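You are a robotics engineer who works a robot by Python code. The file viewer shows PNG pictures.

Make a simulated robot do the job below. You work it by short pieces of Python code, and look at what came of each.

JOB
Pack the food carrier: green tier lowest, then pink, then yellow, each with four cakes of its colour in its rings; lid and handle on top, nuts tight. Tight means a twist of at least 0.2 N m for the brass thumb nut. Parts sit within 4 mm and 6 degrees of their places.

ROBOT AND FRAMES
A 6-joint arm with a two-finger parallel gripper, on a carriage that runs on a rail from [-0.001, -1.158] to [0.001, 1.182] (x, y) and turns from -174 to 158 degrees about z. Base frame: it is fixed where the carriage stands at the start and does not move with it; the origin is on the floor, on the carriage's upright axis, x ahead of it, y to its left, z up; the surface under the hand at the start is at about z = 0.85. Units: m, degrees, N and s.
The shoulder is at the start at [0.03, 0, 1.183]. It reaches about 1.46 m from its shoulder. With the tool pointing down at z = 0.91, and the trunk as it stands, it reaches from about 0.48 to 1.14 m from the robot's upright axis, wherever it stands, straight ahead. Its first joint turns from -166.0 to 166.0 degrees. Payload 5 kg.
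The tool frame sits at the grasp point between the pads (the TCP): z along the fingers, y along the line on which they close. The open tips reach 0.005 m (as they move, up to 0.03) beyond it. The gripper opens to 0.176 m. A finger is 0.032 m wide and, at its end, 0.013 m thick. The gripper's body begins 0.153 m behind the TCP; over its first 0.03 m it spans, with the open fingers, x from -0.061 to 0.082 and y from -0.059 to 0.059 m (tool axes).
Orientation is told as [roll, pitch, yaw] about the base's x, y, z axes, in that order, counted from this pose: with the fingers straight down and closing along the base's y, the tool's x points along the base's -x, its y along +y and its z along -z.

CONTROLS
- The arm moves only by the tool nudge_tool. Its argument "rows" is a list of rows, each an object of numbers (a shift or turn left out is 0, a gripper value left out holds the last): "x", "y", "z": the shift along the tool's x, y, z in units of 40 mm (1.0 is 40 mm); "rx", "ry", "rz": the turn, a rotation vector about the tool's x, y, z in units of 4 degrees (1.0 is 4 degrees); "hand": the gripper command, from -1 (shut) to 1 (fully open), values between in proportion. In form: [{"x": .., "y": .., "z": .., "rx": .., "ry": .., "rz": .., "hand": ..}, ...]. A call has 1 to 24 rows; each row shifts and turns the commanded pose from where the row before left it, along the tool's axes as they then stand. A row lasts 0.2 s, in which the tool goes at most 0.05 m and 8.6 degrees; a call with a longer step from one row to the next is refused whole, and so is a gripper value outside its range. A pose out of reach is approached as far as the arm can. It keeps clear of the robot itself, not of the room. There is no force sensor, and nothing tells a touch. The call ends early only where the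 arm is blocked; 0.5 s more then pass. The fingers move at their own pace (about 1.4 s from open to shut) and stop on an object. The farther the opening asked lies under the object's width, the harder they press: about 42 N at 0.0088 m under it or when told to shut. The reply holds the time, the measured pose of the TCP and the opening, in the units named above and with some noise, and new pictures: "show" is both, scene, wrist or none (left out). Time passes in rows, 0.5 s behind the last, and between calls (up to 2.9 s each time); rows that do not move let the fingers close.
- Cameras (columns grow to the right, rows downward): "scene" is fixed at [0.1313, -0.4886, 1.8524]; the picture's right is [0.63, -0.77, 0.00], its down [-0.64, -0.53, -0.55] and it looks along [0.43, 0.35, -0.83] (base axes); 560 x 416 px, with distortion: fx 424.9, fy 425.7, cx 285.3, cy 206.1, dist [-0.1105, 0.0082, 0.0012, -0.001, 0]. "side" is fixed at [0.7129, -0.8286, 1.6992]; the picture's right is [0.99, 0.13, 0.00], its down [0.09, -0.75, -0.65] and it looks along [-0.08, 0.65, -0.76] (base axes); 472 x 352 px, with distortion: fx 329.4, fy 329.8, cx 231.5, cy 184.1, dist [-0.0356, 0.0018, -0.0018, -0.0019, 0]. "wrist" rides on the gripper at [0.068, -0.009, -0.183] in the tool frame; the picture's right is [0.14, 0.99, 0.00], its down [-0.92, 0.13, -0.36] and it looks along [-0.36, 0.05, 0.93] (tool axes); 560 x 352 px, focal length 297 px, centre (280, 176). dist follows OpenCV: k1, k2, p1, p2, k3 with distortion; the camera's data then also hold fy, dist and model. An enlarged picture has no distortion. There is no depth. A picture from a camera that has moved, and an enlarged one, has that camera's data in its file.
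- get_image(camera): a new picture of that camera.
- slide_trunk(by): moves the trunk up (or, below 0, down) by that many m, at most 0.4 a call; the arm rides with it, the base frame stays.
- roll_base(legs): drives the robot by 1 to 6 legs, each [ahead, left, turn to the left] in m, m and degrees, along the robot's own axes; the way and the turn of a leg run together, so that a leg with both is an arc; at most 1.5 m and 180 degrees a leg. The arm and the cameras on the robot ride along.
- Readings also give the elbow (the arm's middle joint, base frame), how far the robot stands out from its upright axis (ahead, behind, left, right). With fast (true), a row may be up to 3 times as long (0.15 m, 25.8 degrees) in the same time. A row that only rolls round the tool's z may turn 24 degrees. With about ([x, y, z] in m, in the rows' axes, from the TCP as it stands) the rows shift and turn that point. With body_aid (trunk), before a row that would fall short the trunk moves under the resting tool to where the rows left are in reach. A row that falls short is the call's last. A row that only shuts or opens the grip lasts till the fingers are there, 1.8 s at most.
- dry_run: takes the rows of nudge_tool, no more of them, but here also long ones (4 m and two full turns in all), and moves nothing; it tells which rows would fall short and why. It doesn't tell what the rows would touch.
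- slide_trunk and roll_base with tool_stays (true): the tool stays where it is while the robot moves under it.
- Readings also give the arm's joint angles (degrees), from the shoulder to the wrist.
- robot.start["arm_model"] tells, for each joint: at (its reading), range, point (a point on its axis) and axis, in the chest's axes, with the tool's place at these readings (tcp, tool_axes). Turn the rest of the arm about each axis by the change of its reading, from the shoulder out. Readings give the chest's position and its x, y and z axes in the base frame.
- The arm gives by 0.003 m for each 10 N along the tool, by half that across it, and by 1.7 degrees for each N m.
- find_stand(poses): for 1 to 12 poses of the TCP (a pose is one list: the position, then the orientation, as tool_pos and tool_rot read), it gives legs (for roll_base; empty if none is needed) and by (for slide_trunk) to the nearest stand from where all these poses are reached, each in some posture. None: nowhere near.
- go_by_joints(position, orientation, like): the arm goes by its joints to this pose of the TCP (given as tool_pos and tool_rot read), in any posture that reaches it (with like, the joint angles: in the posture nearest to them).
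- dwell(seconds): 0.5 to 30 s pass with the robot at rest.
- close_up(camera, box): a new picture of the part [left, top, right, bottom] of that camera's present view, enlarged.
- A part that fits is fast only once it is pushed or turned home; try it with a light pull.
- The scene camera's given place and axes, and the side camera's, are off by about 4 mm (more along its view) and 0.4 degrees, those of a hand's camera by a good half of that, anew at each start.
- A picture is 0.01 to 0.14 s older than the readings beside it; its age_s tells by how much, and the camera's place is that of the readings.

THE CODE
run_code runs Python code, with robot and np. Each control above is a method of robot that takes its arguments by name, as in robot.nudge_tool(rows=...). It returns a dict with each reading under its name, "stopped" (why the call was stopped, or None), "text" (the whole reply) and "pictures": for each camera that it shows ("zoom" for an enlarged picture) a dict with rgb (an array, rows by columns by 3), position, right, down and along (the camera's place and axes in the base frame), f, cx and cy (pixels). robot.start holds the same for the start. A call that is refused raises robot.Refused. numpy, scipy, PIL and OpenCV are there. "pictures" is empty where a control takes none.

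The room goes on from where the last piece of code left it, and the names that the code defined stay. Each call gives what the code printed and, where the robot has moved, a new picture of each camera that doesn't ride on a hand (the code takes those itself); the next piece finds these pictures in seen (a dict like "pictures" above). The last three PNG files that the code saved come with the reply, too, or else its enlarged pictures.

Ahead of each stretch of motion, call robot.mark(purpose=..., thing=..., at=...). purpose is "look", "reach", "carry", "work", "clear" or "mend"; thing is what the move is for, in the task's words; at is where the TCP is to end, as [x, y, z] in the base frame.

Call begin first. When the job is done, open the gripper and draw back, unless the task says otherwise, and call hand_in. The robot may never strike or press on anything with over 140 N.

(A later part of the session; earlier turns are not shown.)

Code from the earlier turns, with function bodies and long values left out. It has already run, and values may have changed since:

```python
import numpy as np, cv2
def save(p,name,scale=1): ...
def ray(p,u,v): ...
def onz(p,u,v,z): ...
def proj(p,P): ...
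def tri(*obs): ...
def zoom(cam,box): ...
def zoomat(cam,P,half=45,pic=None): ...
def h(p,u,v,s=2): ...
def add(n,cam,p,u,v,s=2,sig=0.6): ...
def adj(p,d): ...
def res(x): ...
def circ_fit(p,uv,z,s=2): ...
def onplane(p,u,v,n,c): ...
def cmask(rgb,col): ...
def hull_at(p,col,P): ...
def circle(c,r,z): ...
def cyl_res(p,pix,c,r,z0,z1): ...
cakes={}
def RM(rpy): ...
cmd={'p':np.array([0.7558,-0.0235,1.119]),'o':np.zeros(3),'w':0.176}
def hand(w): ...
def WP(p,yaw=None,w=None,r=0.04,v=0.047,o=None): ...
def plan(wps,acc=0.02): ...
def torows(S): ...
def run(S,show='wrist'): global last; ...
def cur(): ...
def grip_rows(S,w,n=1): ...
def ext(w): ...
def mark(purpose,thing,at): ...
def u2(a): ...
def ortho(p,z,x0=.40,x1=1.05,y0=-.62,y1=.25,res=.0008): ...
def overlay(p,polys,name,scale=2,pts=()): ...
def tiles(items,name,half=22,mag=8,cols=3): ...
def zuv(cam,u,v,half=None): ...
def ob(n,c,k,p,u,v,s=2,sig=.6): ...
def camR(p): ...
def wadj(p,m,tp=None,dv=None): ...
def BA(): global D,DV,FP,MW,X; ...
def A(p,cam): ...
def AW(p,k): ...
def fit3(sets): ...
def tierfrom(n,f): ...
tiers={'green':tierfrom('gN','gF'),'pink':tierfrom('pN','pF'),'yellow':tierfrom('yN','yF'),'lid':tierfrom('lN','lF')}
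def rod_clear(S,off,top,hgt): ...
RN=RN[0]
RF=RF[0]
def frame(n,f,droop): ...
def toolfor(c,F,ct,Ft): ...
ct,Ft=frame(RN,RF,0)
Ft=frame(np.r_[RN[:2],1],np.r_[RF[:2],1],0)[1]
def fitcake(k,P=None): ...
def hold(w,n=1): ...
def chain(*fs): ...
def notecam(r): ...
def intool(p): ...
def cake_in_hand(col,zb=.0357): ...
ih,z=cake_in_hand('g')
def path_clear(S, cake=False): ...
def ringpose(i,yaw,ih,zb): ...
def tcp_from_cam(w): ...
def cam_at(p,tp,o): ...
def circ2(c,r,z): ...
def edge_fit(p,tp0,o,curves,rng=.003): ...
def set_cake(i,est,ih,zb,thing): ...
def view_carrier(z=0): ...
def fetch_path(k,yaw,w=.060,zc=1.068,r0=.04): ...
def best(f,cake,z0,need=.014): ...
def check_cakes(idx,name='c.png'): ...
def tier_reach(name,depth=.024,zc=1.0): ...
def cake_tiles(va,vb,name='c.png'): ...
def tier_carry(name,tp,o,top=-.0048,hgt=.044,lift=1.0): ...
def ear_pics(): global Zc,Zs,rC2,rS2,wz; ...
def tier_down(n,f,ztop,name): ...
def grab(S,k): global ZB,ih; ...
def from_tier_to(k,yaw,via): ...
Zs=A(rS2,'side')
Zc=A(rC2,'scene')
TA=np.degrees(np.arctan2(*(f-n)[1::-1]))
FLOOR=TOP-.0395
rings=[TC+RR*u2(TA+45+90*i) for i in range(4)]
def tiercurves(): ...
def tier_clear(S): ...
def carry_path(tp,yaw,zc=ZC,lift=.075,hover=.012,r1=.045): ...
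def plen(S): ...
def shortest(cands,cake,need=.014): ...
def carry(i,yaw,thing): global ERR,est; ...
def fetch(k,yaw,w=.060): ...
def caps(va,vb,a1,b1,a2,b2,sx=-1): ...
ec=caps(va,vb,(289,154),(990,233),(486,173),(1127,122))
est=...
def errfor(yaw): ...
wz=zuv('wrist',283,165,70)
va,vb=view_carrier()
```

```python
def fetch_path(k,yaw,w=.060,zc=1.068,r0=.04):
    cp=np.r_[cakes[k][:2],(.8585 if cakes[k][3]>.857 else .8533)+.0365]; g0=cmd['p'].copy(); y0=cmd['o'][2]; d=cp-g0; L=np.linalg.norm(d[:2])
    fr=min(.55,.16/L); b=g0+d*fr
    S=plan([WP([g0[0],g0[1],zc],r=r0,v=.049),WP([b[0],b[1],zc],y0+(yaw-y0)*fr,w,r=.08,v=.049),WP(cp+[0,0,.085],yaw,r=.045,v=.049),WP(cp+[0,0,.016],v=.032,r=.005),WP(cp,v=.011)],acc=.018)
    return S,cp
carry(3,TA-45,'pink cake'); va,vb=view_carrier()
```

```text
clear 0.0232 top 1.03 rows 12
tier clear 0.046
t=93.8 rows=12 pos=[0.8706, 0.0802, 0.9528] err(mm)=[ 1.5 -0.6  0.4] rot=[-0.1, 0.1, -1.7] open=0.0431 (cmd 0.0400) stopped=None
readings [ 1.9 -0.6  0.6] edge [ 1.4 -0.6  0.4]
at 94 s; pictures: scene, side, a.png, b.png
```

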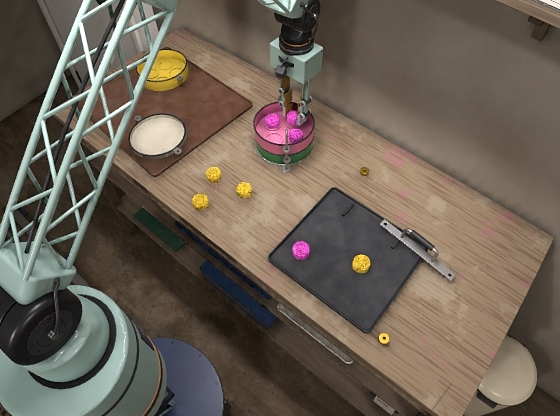

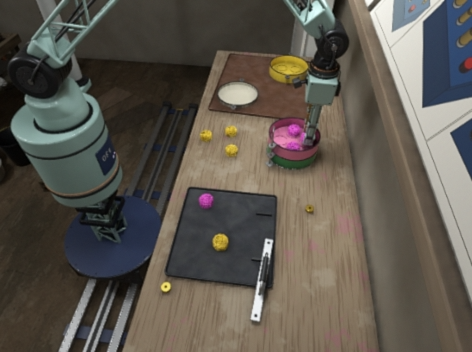

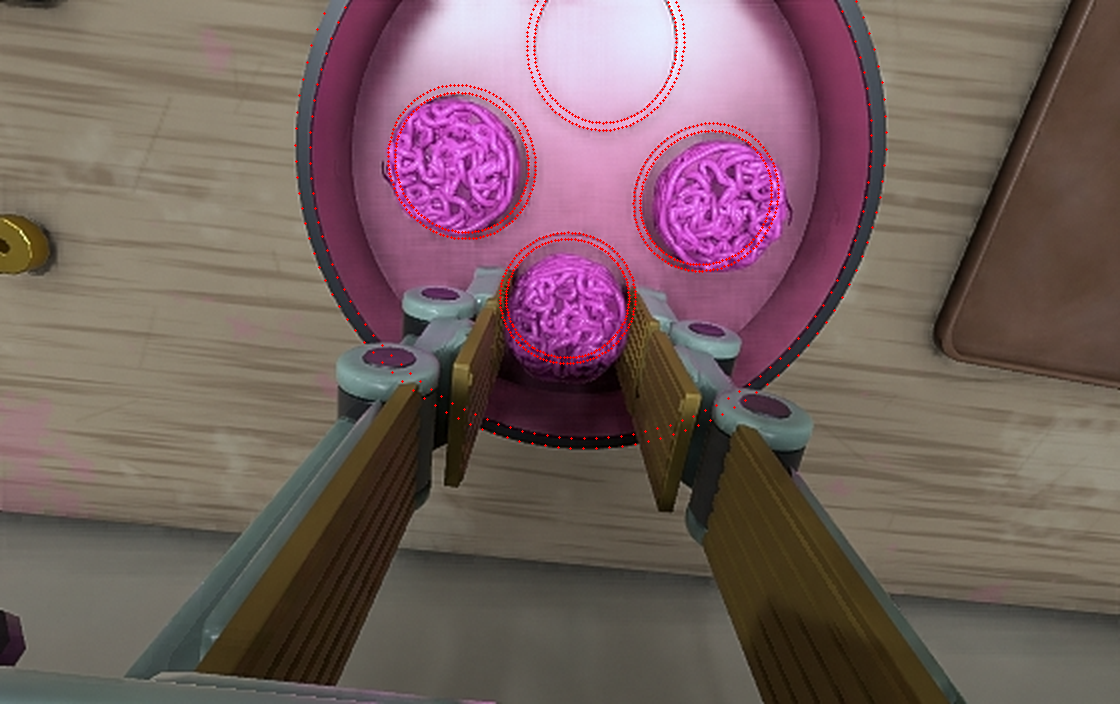

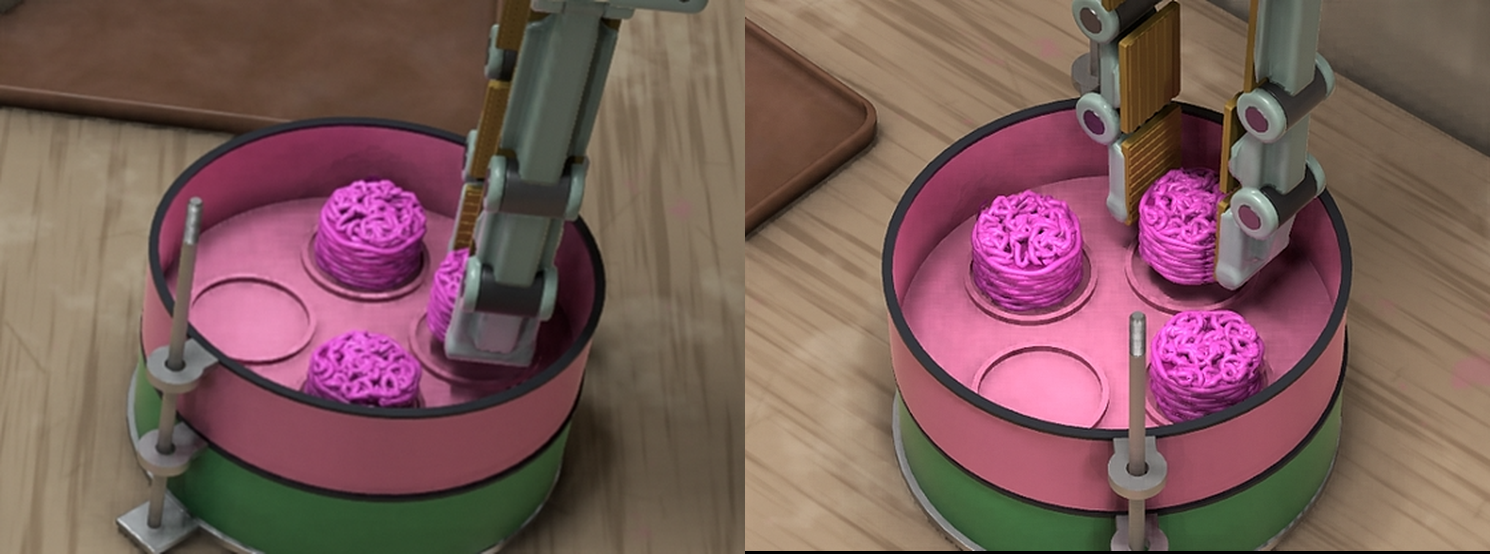

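```python
def placed(i,col,va,vb):
    out=[]
    Vs=[va,vb]; PX=[hull_at(v,col,np.r_[rings[i][:2],FLOOR+.012]) for v in Vs]
    return PX
check_cakes([0,2],'a.png')
def cake_tiles(va,vb,name='c.png'):
    tiles([(f'r{i}',Z,np.r_[rings[i][:2],FLOOR+.012],circle(rings[i],.022,FLOOR+.0215),circle(rings[i],.022,FLOOR+.001)[45:]) for Z in (va,vb) for i in range(4)],name,half=60,mag=3,cols=4)
cake_tiles(va,vb)
```

```text
at 94 s; pictures: a.png, c.png
```

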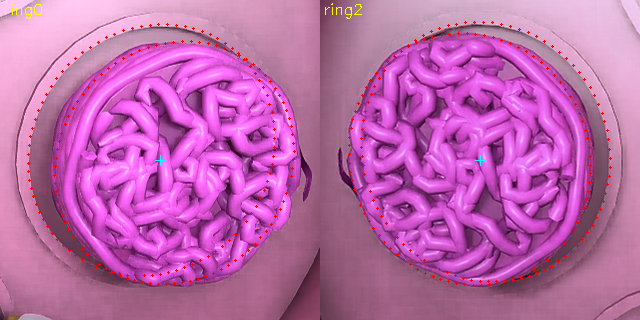

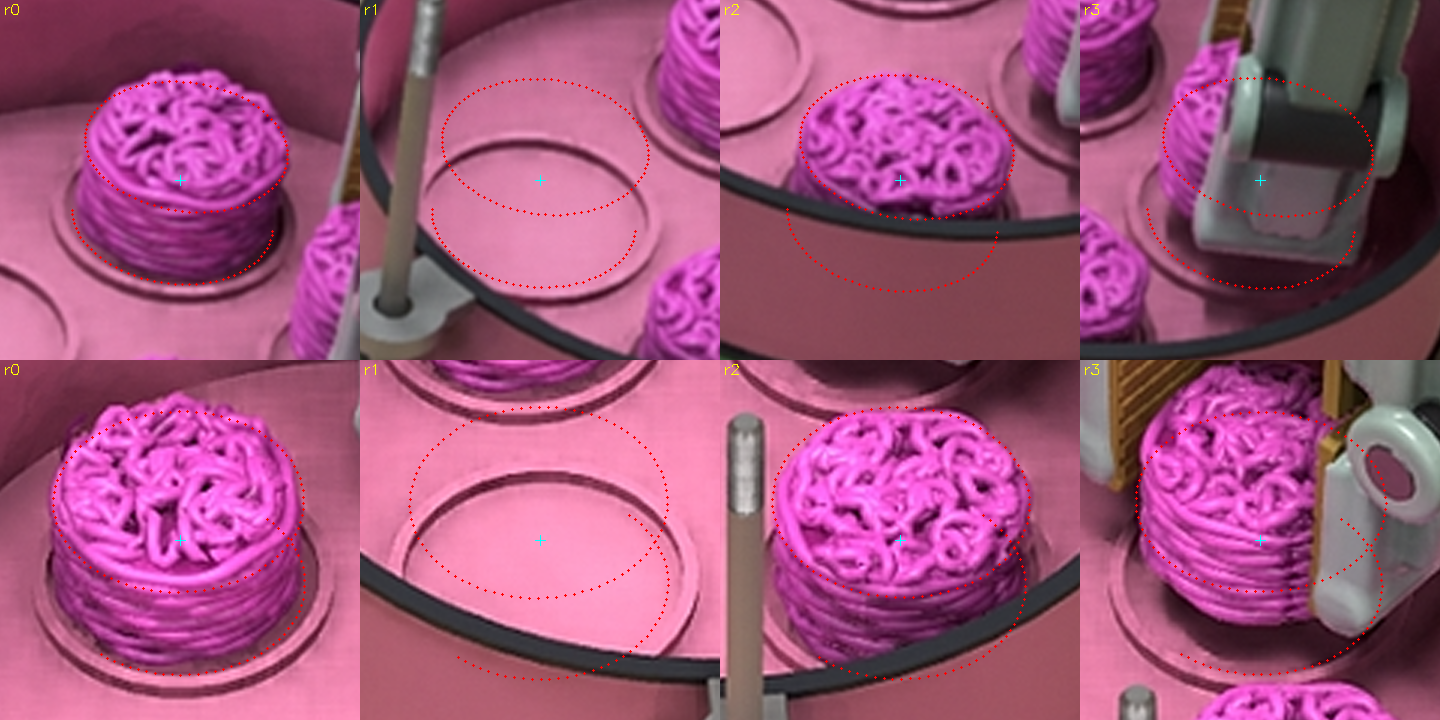

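```python
def blend(est): return cmd['p']+.6*(est-cmd['p'])+.4*np.array([.0011,.0002,.0002])
set_cake(3,blend(est),ih,ZB,'pink cake')
fetch('p2',TA-45); va,vb=view_carrier()
```

```text
corr mm [ -0.2   0.7 -12.5]
t=94.4 rows=2 pos=[0.8704, 0.0797, 0.9411] err(mm)=[ 1.4 -1.7  1.2] rot=[-0.1, 0.1, -1.7] open=0.0431 (cmd 0.0400) stopped=None
t=95.1 rows=1 pos=[0.8693, 0.0809, 0.9395] err(mm)=[ 0.3 -0.5 -0.4] rot=[-0.1, 0.1, -1.7] open=0.0544 (cmd 0.0550) stopped=None
clear 0.0148 top 1.09 rows 17
t=99.6 rows=18 pos=[0.555, -0.1981, 0.8946] err(mm)=[ 1.6 -2.2 -0.4] rot=[-0.1, 0.1, -1.4] open=0.0432 (cmd 0.0400) stopped=None
in hand [0.0014 0.0014 0.0219] 0.03626921729131127
at 100 s; pictures: scene, side, c.png, b.png
```

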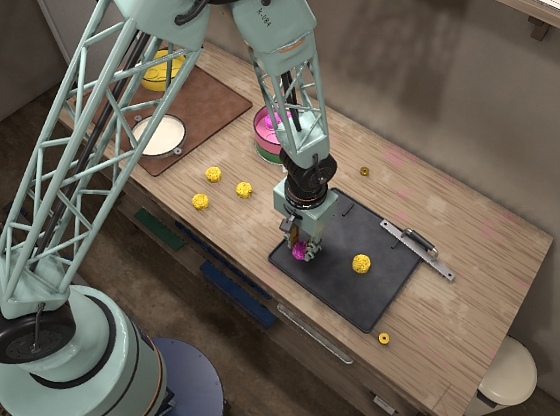

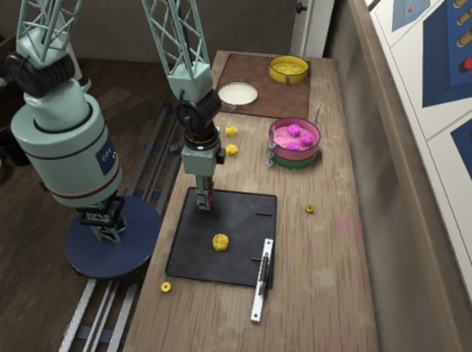

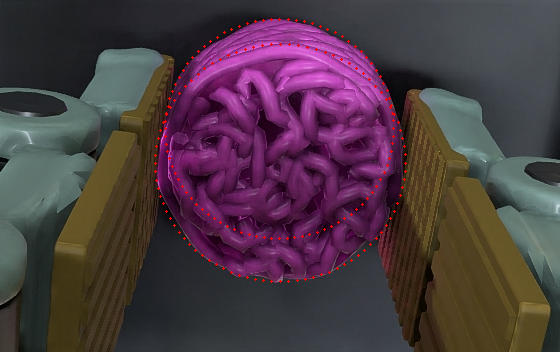

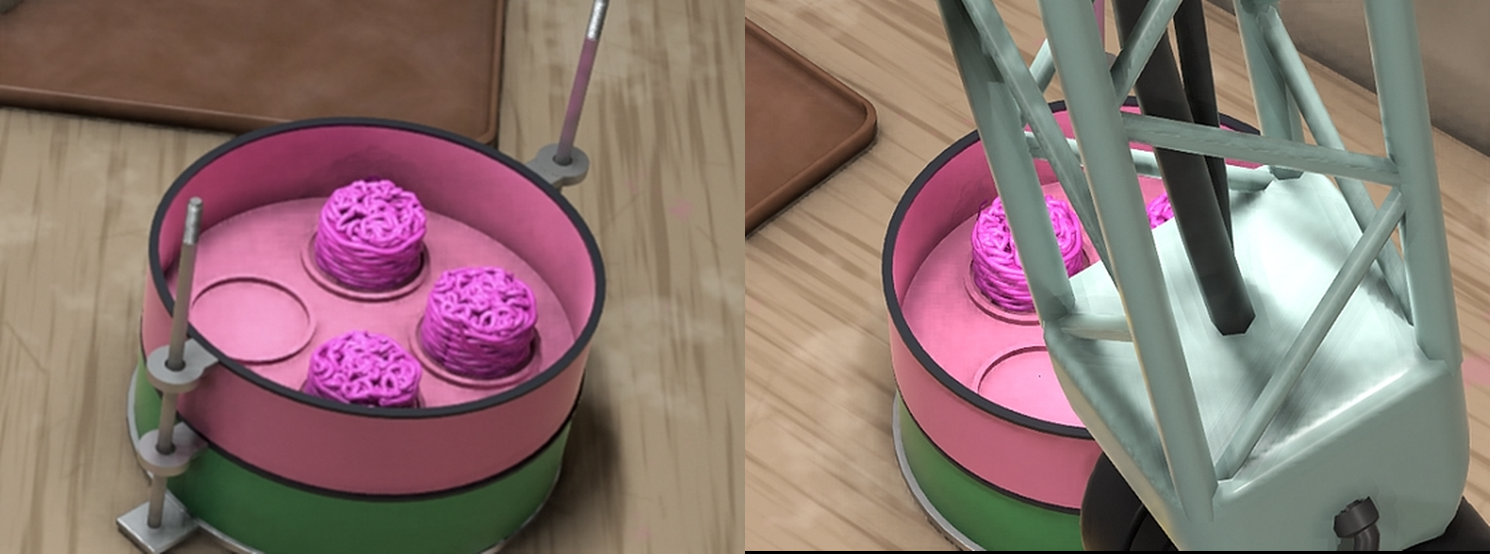

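```python
def errfor(yaw): return np.array([.0013,.0001,.0])
carry(1,TA-45,'pink cake'); va,vb=view_carrier()
```

```text
clear 0.0162 top 1.1 rows 15
tier clear 0.107
t=103.0 rows=15 pos=[0.7804, 0.0832, 0.9509] err(mm)=[ 3.3 -0.3 -3.4] rot=[-0.1, 0.2, -1.4] open=0.0432 (cmd 0.0400) stopped=None
readings [ 3.3 -0.5 -3.2] edge [ 3.4 -0.1 -3. ]
at 103 s; pictures: scene, side, a.png, b.png
```

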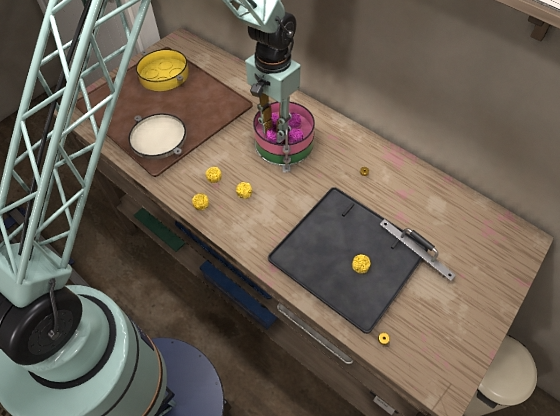

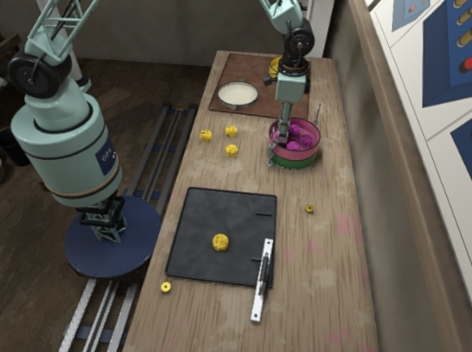

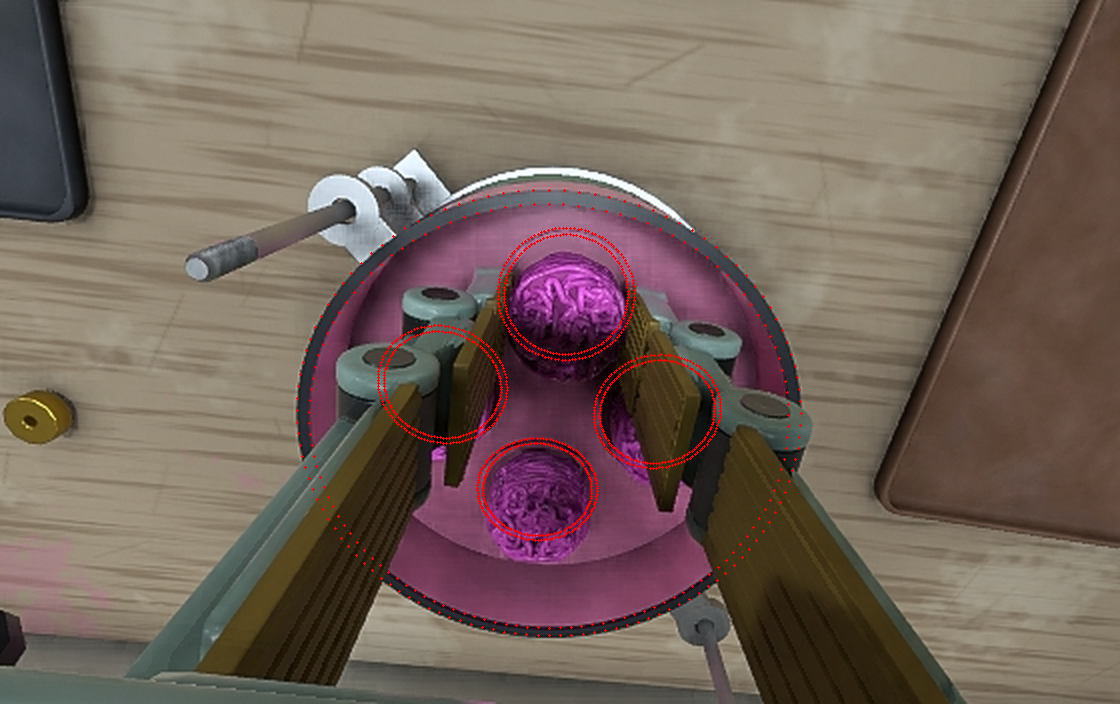

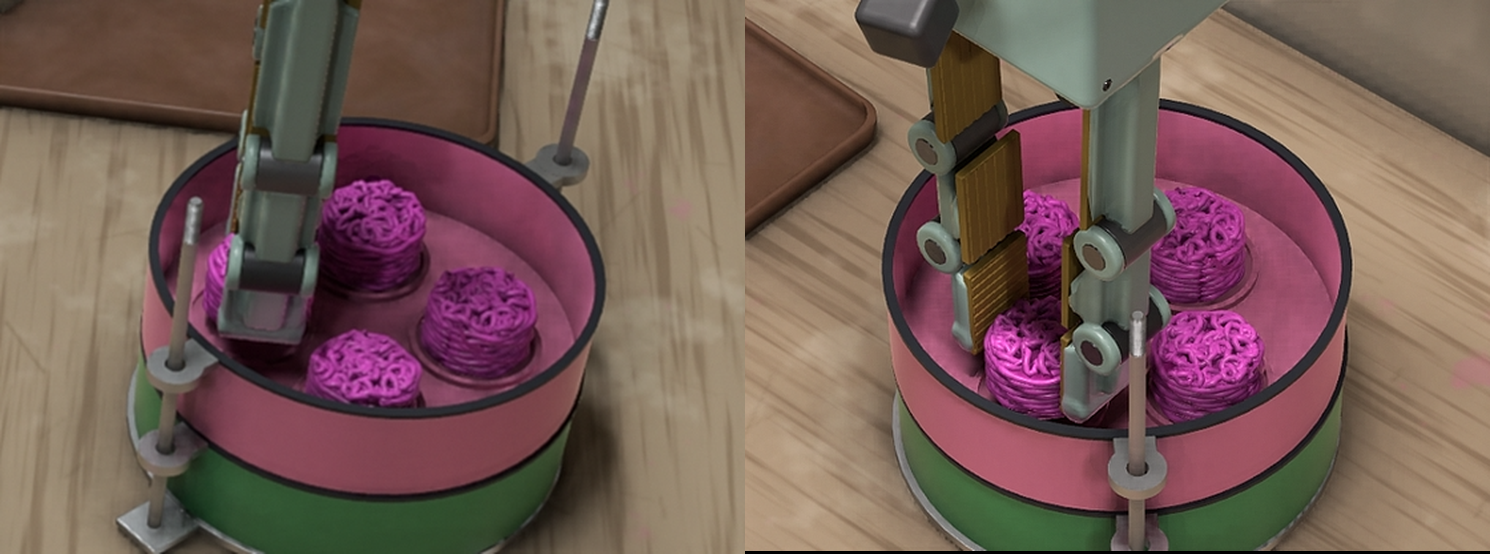

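```python
def blend(est): return cmd['p']+.3*(est-cmd['p'])+.7*np.array([.0010,-.0001,.0002])
e=blend(est)
want=np.r_[rings[1][:2],FLOOR+.0004+ZB]-RM(cmd['o'])@np.r_[ih[0],0,0]; p=cmd['p']+want-e; print(p-cmd['p'])
mark('carry','pink cake',p); r=run(plan([WP(p+[0,0,.005],v=.005,r=.002),WP(p,v=.004)]))
wz=zuv('wrist',283,176,280); e2=edge_fit(wz,np.array(r['tool_pos']),cmd['o'],tiercurves())+RM(cmd['o'])@[0,.0012,0]
print('off mm',(e2-want)*1000)
if np.linalg.norm((e2-want)[:2])<.002:
    mark('clear','pink cake',p); run(hold(.055),show='none')
    def tier_reach(name,depth=.024,zc=1.0):
        c,a=tiers[name]; gp=c+0.0892*u2(a+90); gp[2]=c[2]-depth+.0282
        g0=cmd['p'].copy(); y0=cmd['o'][2]; d=gp-g0; v=.049
        def f(zc):
            b=g0+d*.3
            return plan([WP([g0[0],g0[1],zc],r=.035,v=v),WP([b[0],b[1],zc],y0+(a-180-y0)*.3,.045,r=.08,v=v),WP([gp[0],gp[1],gp[2]+.08],a-180,.019,r=.04,v=v),WP(gp+[0,0,.03],v=.03,r=.005),WP(gp,v=.012)],acc=.018)
        S,zc,cl=best(f,False,zc); print('clear',cl,zc,len(S),tier_clear(S)); return S,gp
    S,gp=tier_reach('yellow',zc=1.03); print(robot.dry_run(rows=torows(S))['text'])
    mark('reach','yellow tier',gp)
    r=run(grip_rows(S,0,2)); notecam(r)
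    va,vb=view_carrier(); cake_tiles(va,vb)
    wz=zuv('wrist',460,25,75); save(wz,'a.png',2)
```

```text
[-0.0004  0.0002 -0.0117]
t=103.8 rows=3 pos=[0.7778, 0.0836, 0.9425] err(mm)=[ 1.1 -0.1 -0.1] rot=[0.0, 0.1, -1.4] open=0.0432 (cmd 0.0400) stopped=None
off mm [ 0.4495 -0.1137  1.5672]
t=104.6 rows=1 pos=[0.7786, 0.0829, 0.9404] err(mm)=[ 1.9 -0.8 -2.2] rot=[-0.1, 0.1, -1.4] open=0.0545 (cmd 0.0550) stopped=None
clear 0.017680844012188262 1.03 20 0.04358408263972502
every row is in reach
t=109.7 rows=21 pos=[0.7176, 0.6345, 0.9041] err(mm)=[ 1.8 -0.5 -0.9] rot=[-0.1, -0.2, -93.9] open=0.0057 (cmd 0.0000) stopped=None
at 110 s; pictures: scene, side, b.png, c.png, a.png
```

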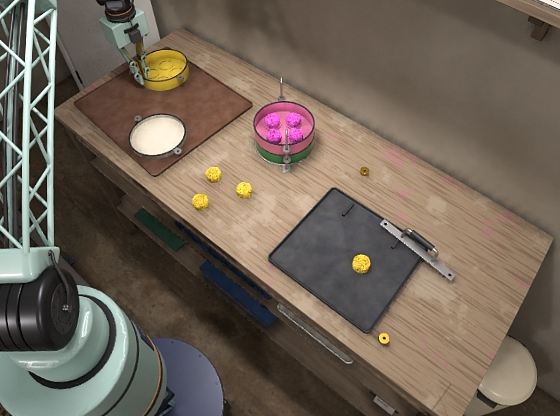

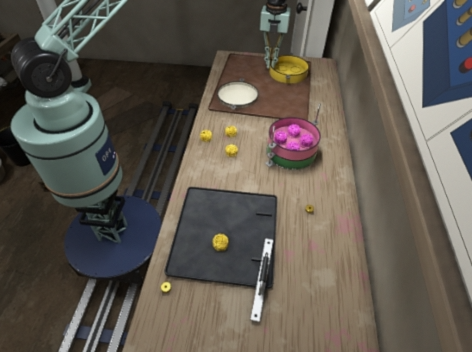

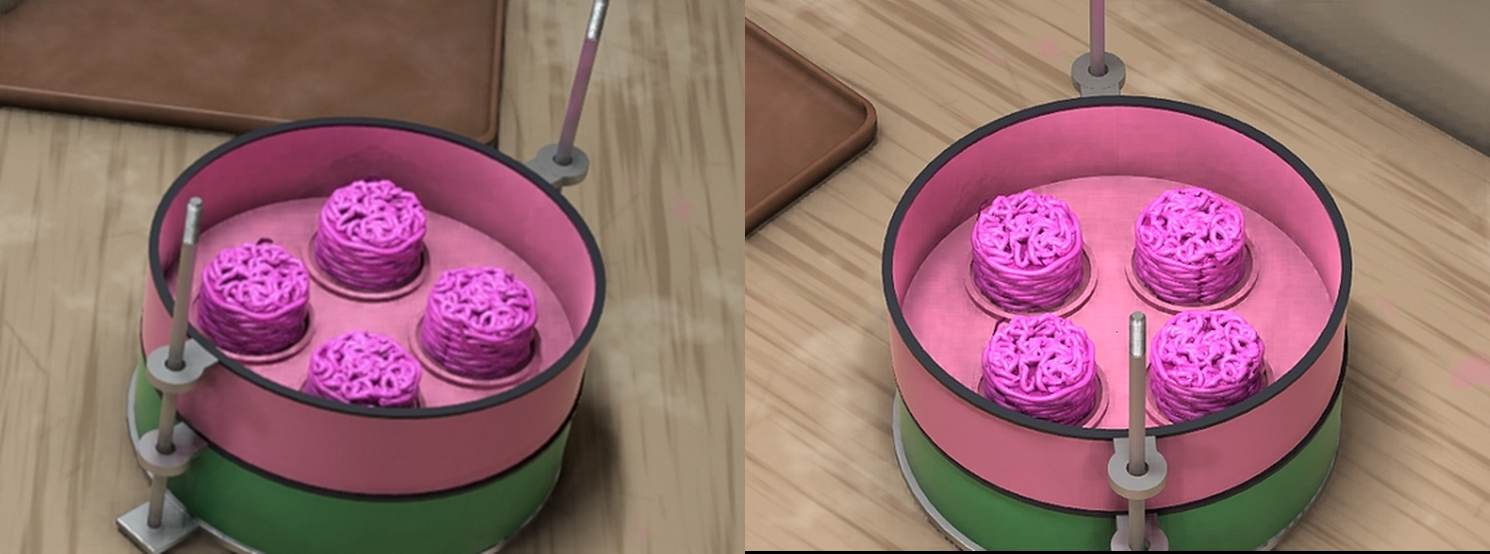

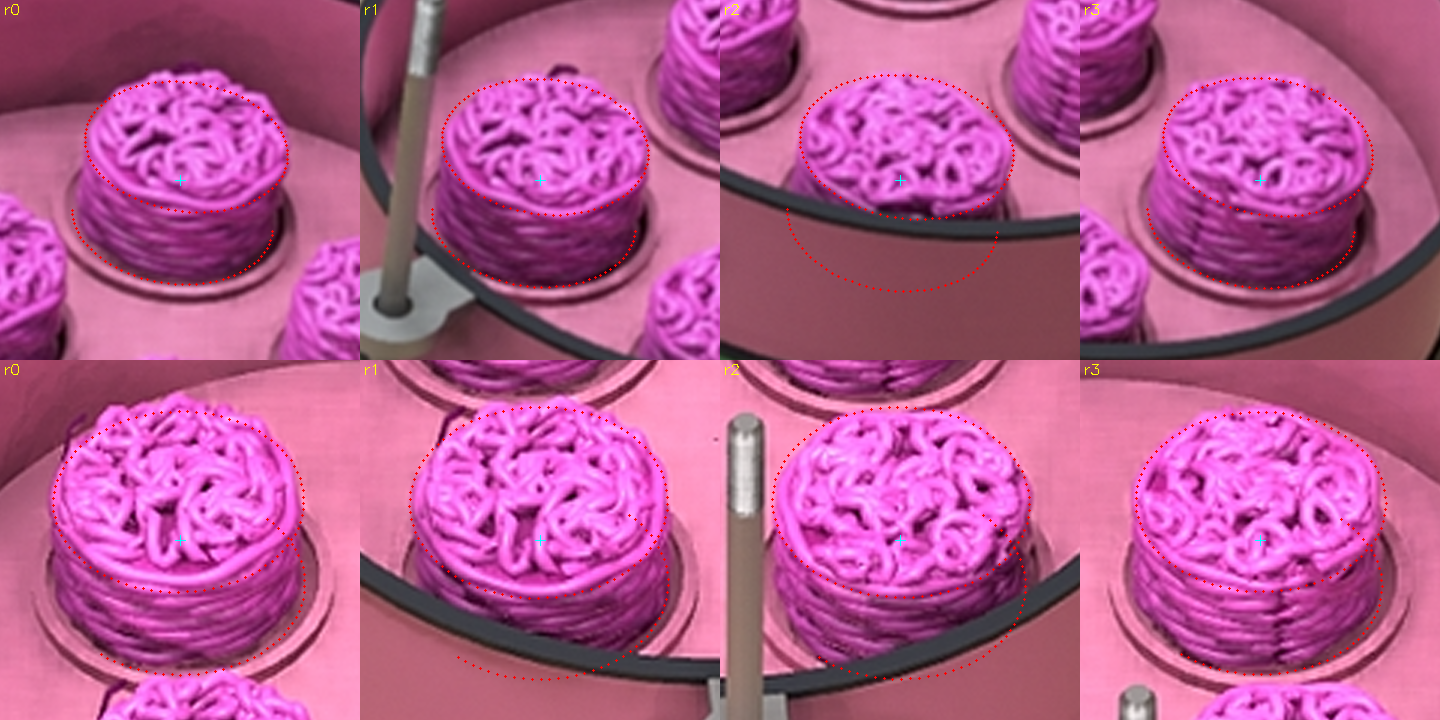

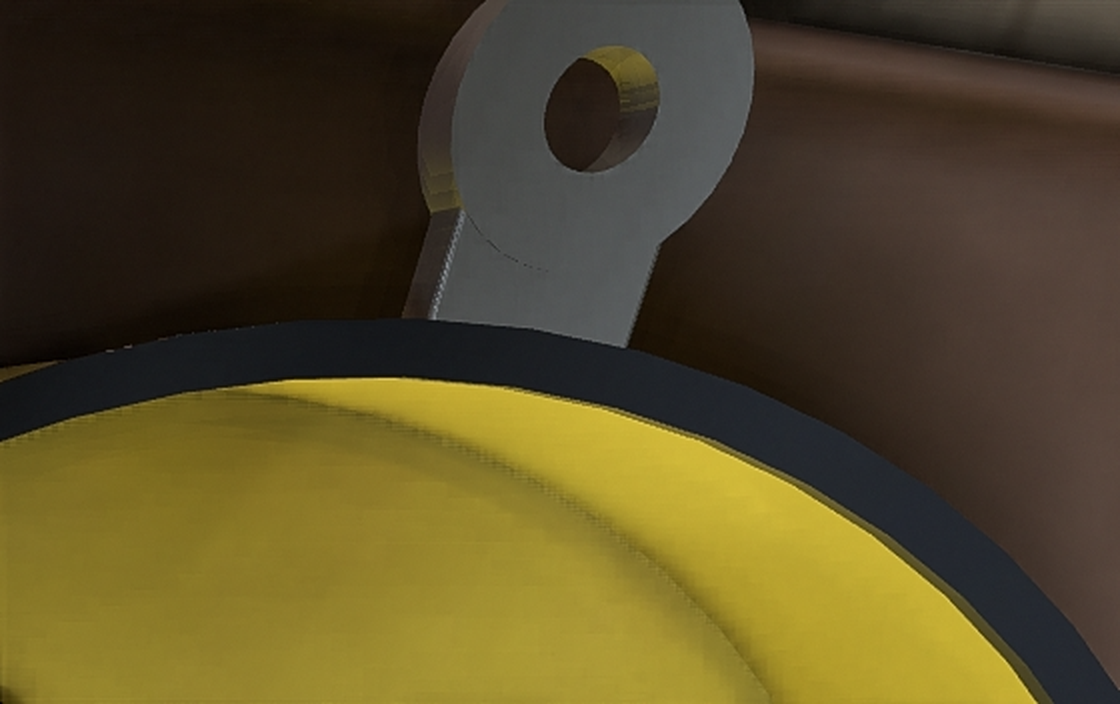

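```python
tier_carry('yellow tier',np.array([.7596,.1458,1.0410]),np.array([1.8,-.25,-136.05])); ear_pics()
```

```text
19 clear 0.010541011579993532
t=113.8 rows=18 pos=[0.7616, 0.1448, 1.0411] err(mm)=[ 2.  -1.   0.1] rot=[1.5, -0.3, -136.1] open=0.0057 (cmd 0.0000) stopped=None
at 114 s; pictures: scene, side, a.png, b.png, c.png
```

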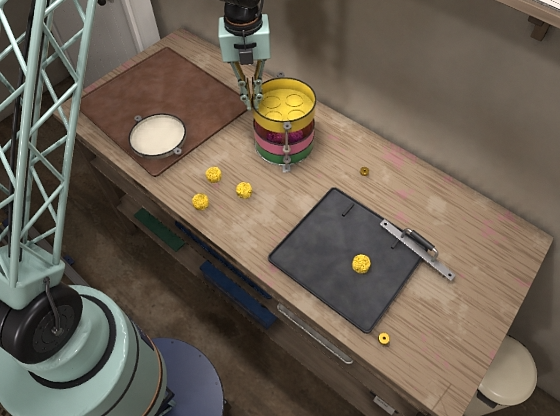

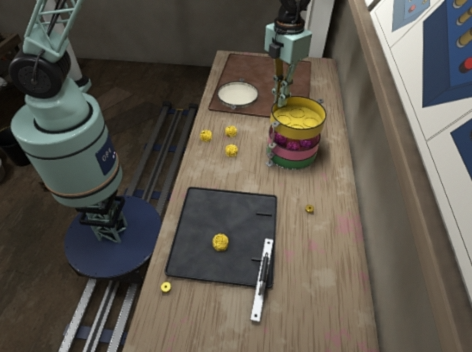

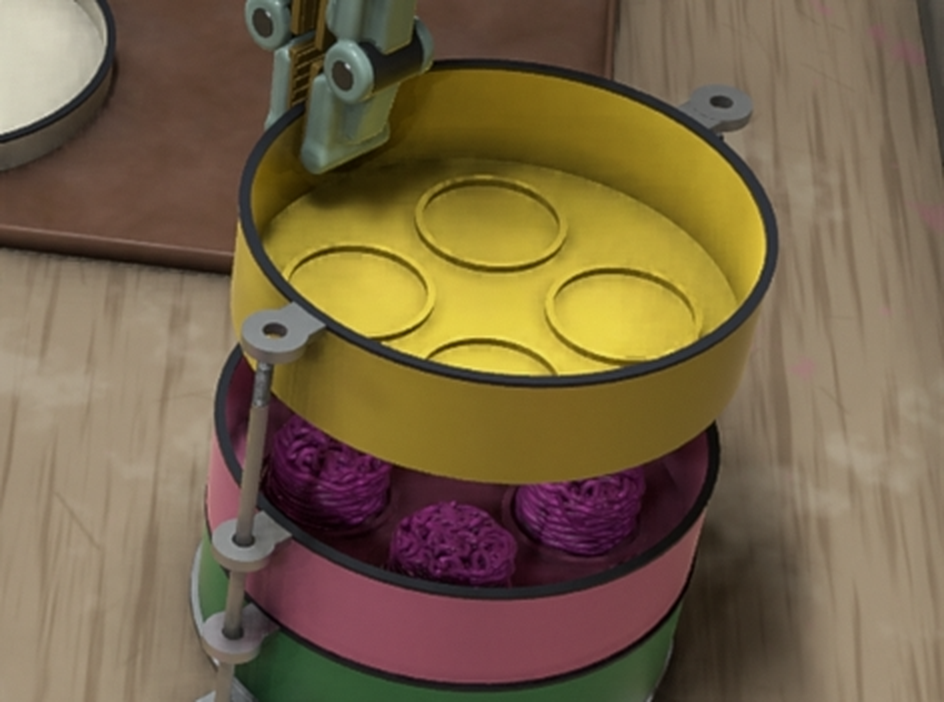

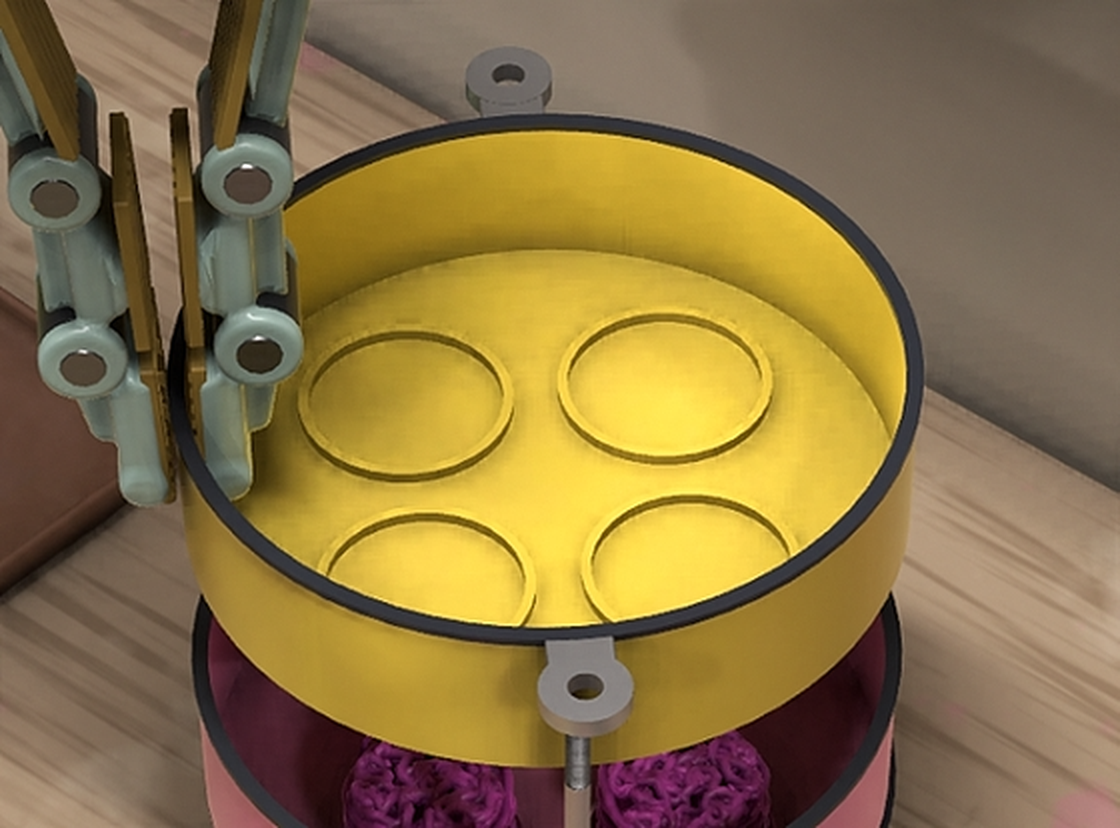

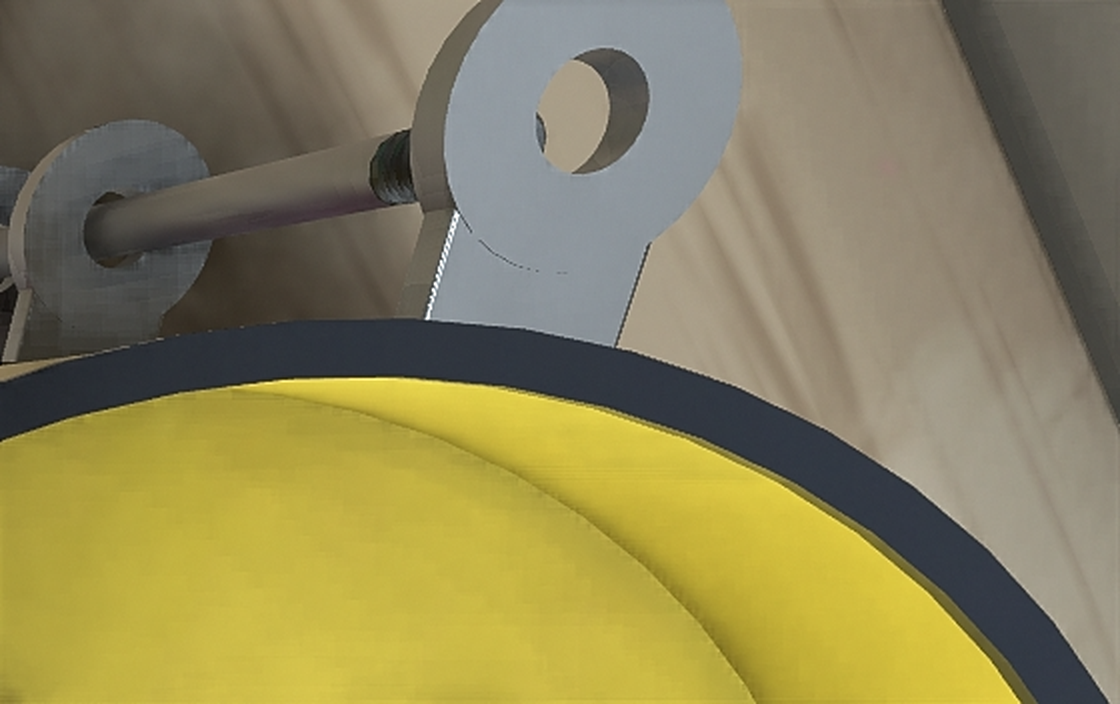

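```python
n,e=tri(h(Zs,274.5,330),h(Zc,585.5,686)); print(n,e,(n-RN)*1000)
f,e2=tri(h(Zs,722,102.5),h(Zc,508.5,74.5)); print(f,e2,(f-RF)*1000)
print(tri(h(Zs,491,223),h(Zc,406,405)),tri(h(Zs,624,315),h(Zc,666,387)))
c,F=frame(n,f,-0.3); p,o=toolfor(c,F,np.r_[ct[:2]+[-.0003,0],c[2]-.002],Ft); print(p,o)
assert max(e+e2)<.6
r=run(plan([WP(p,o=o,v=.003,r=.001),WP(p-[0,0,.020],v=.006)])); ear_pics()
```

```text
[0.7472 0.0086 1.0381] [0.2, 0.2] [ 1.3686 -0.8137 12.9287]
[0.8994 0.1574 1.037 ] [0.1, 0.1] [-0.0831  1.871  12.0617]
(array([0.8238, 0.1285, 0.9984]), [0.5, 0.5]) (array([0.8696, 0.0819, 0.9988]), [0.3, 0.3])
[0.7595 0.1461 1.0395] [   1.4978    0.0536 -136.8434]
t=115.2 rows=5 pos=[0.7606, 0.1457, 1.0194] err(mm)=[ 1.1 -0.4 -0.1] rot=[1.4, 0.2, -136.9] open=0.0057 (cmd 0.0000) stopped=None
at 115 s; pictures: scene, side, a.png, b.png, c.png
```

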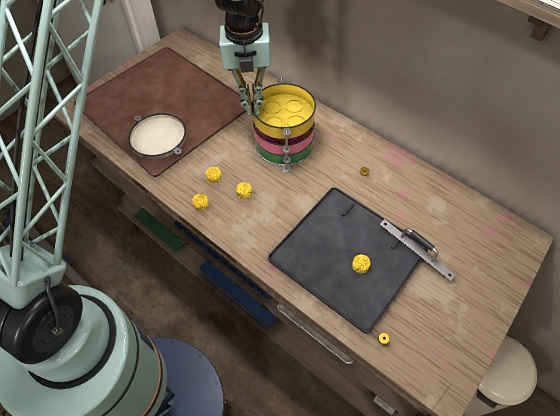

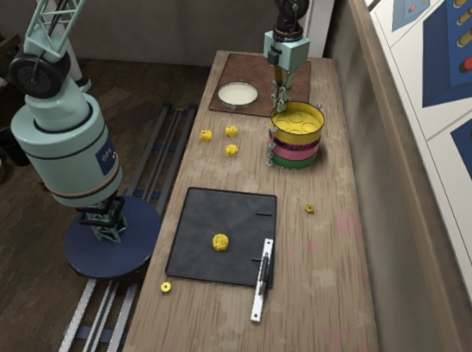

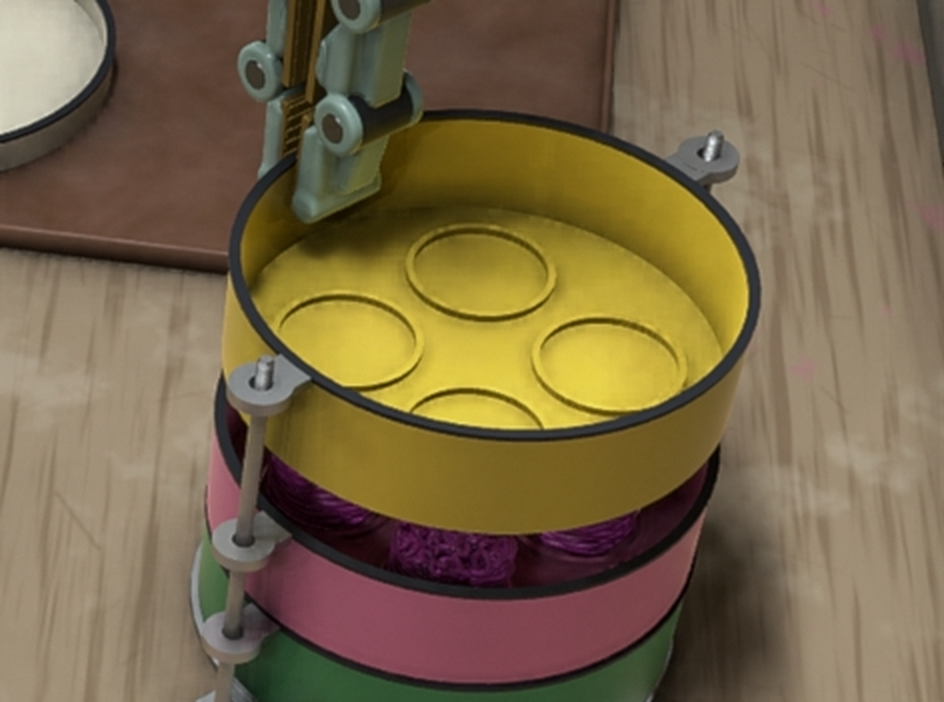

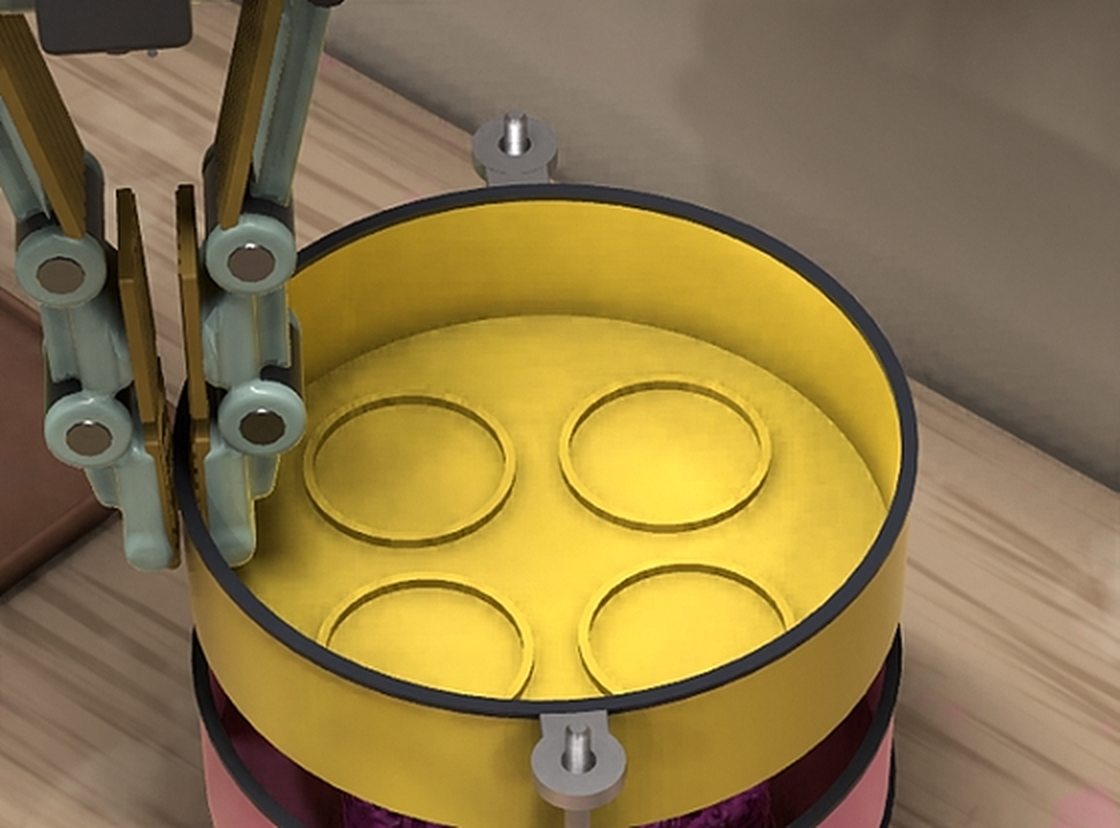

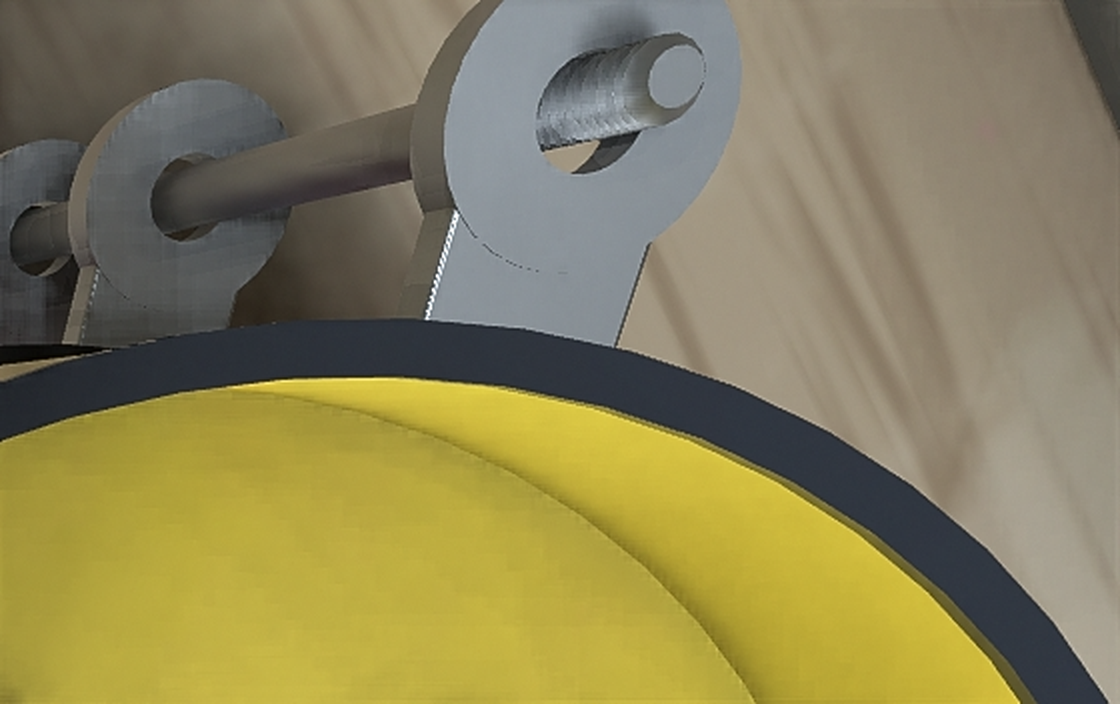

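```python
n,e=tri(h(Zs,260,383),h(Zc,578,761)); print(n,e,(n-RN)*1000)
f,e=tri(h(Zs,709,154),h(Zc,514.5,144)); print(f,e,(f-RF)*1000)
def tier_down(n,f,ztop,name):
    d=((RN+RF)/2-(n+f)/2)*.7; p=cmd['p']+[d[0],d[1],ztop-.0006-(n[2]+f[2])/2]
    mark('carry',name,p); run(plan([WP(p+[0,0,.008],v=.012,r=.003),WP(p,v=.005)],acc=.01))
tier_down(n,f,.9887,'yellow tier'); ear_pics()
print(proj(Zs,[np.r_[RN[:2],.9887],np.r_[RF[:2],.9887]])*2,proj(Zc,[np.r_[RN[:2],.9887],np.r_[RF[:2],.9887]])*2)
rC2=zoom('scene',[238,80,330,150]); save(rC2,'b.png',2); Zc=A(rC2,'scene'); print(proj(Zc,[np.r_[RN[:2],.9887],np.r_[RF[:2],.9887]])*2)
```

```text
[0.7448 0.0087 1.0156] [0.2, 0.2] [-1.1187 -0.7647 -9.5952]
[0.8989 0.1552 1.0167] [0.1, 0.1] [-0.5983 -0.352  -8.2455]
t=116.2 rows=4 pos=[0.762, 0.1466, 0.9925] err(mm)=[1.9 0.1 1.1] rot=[1.5, 0.0, -136.9] open=0.0057 (cmd 0.0000) stopped=None
[[255.1293 444.2248]
 [694.969  217.2024]] [[577.6731 835.2901]
 [515.4117 229.042 ]]
[[590.1491 695.4164]
 [527.5777  86.1495]]
at 116 s; pictures: scene, side, a.png, c.png, b.png
```

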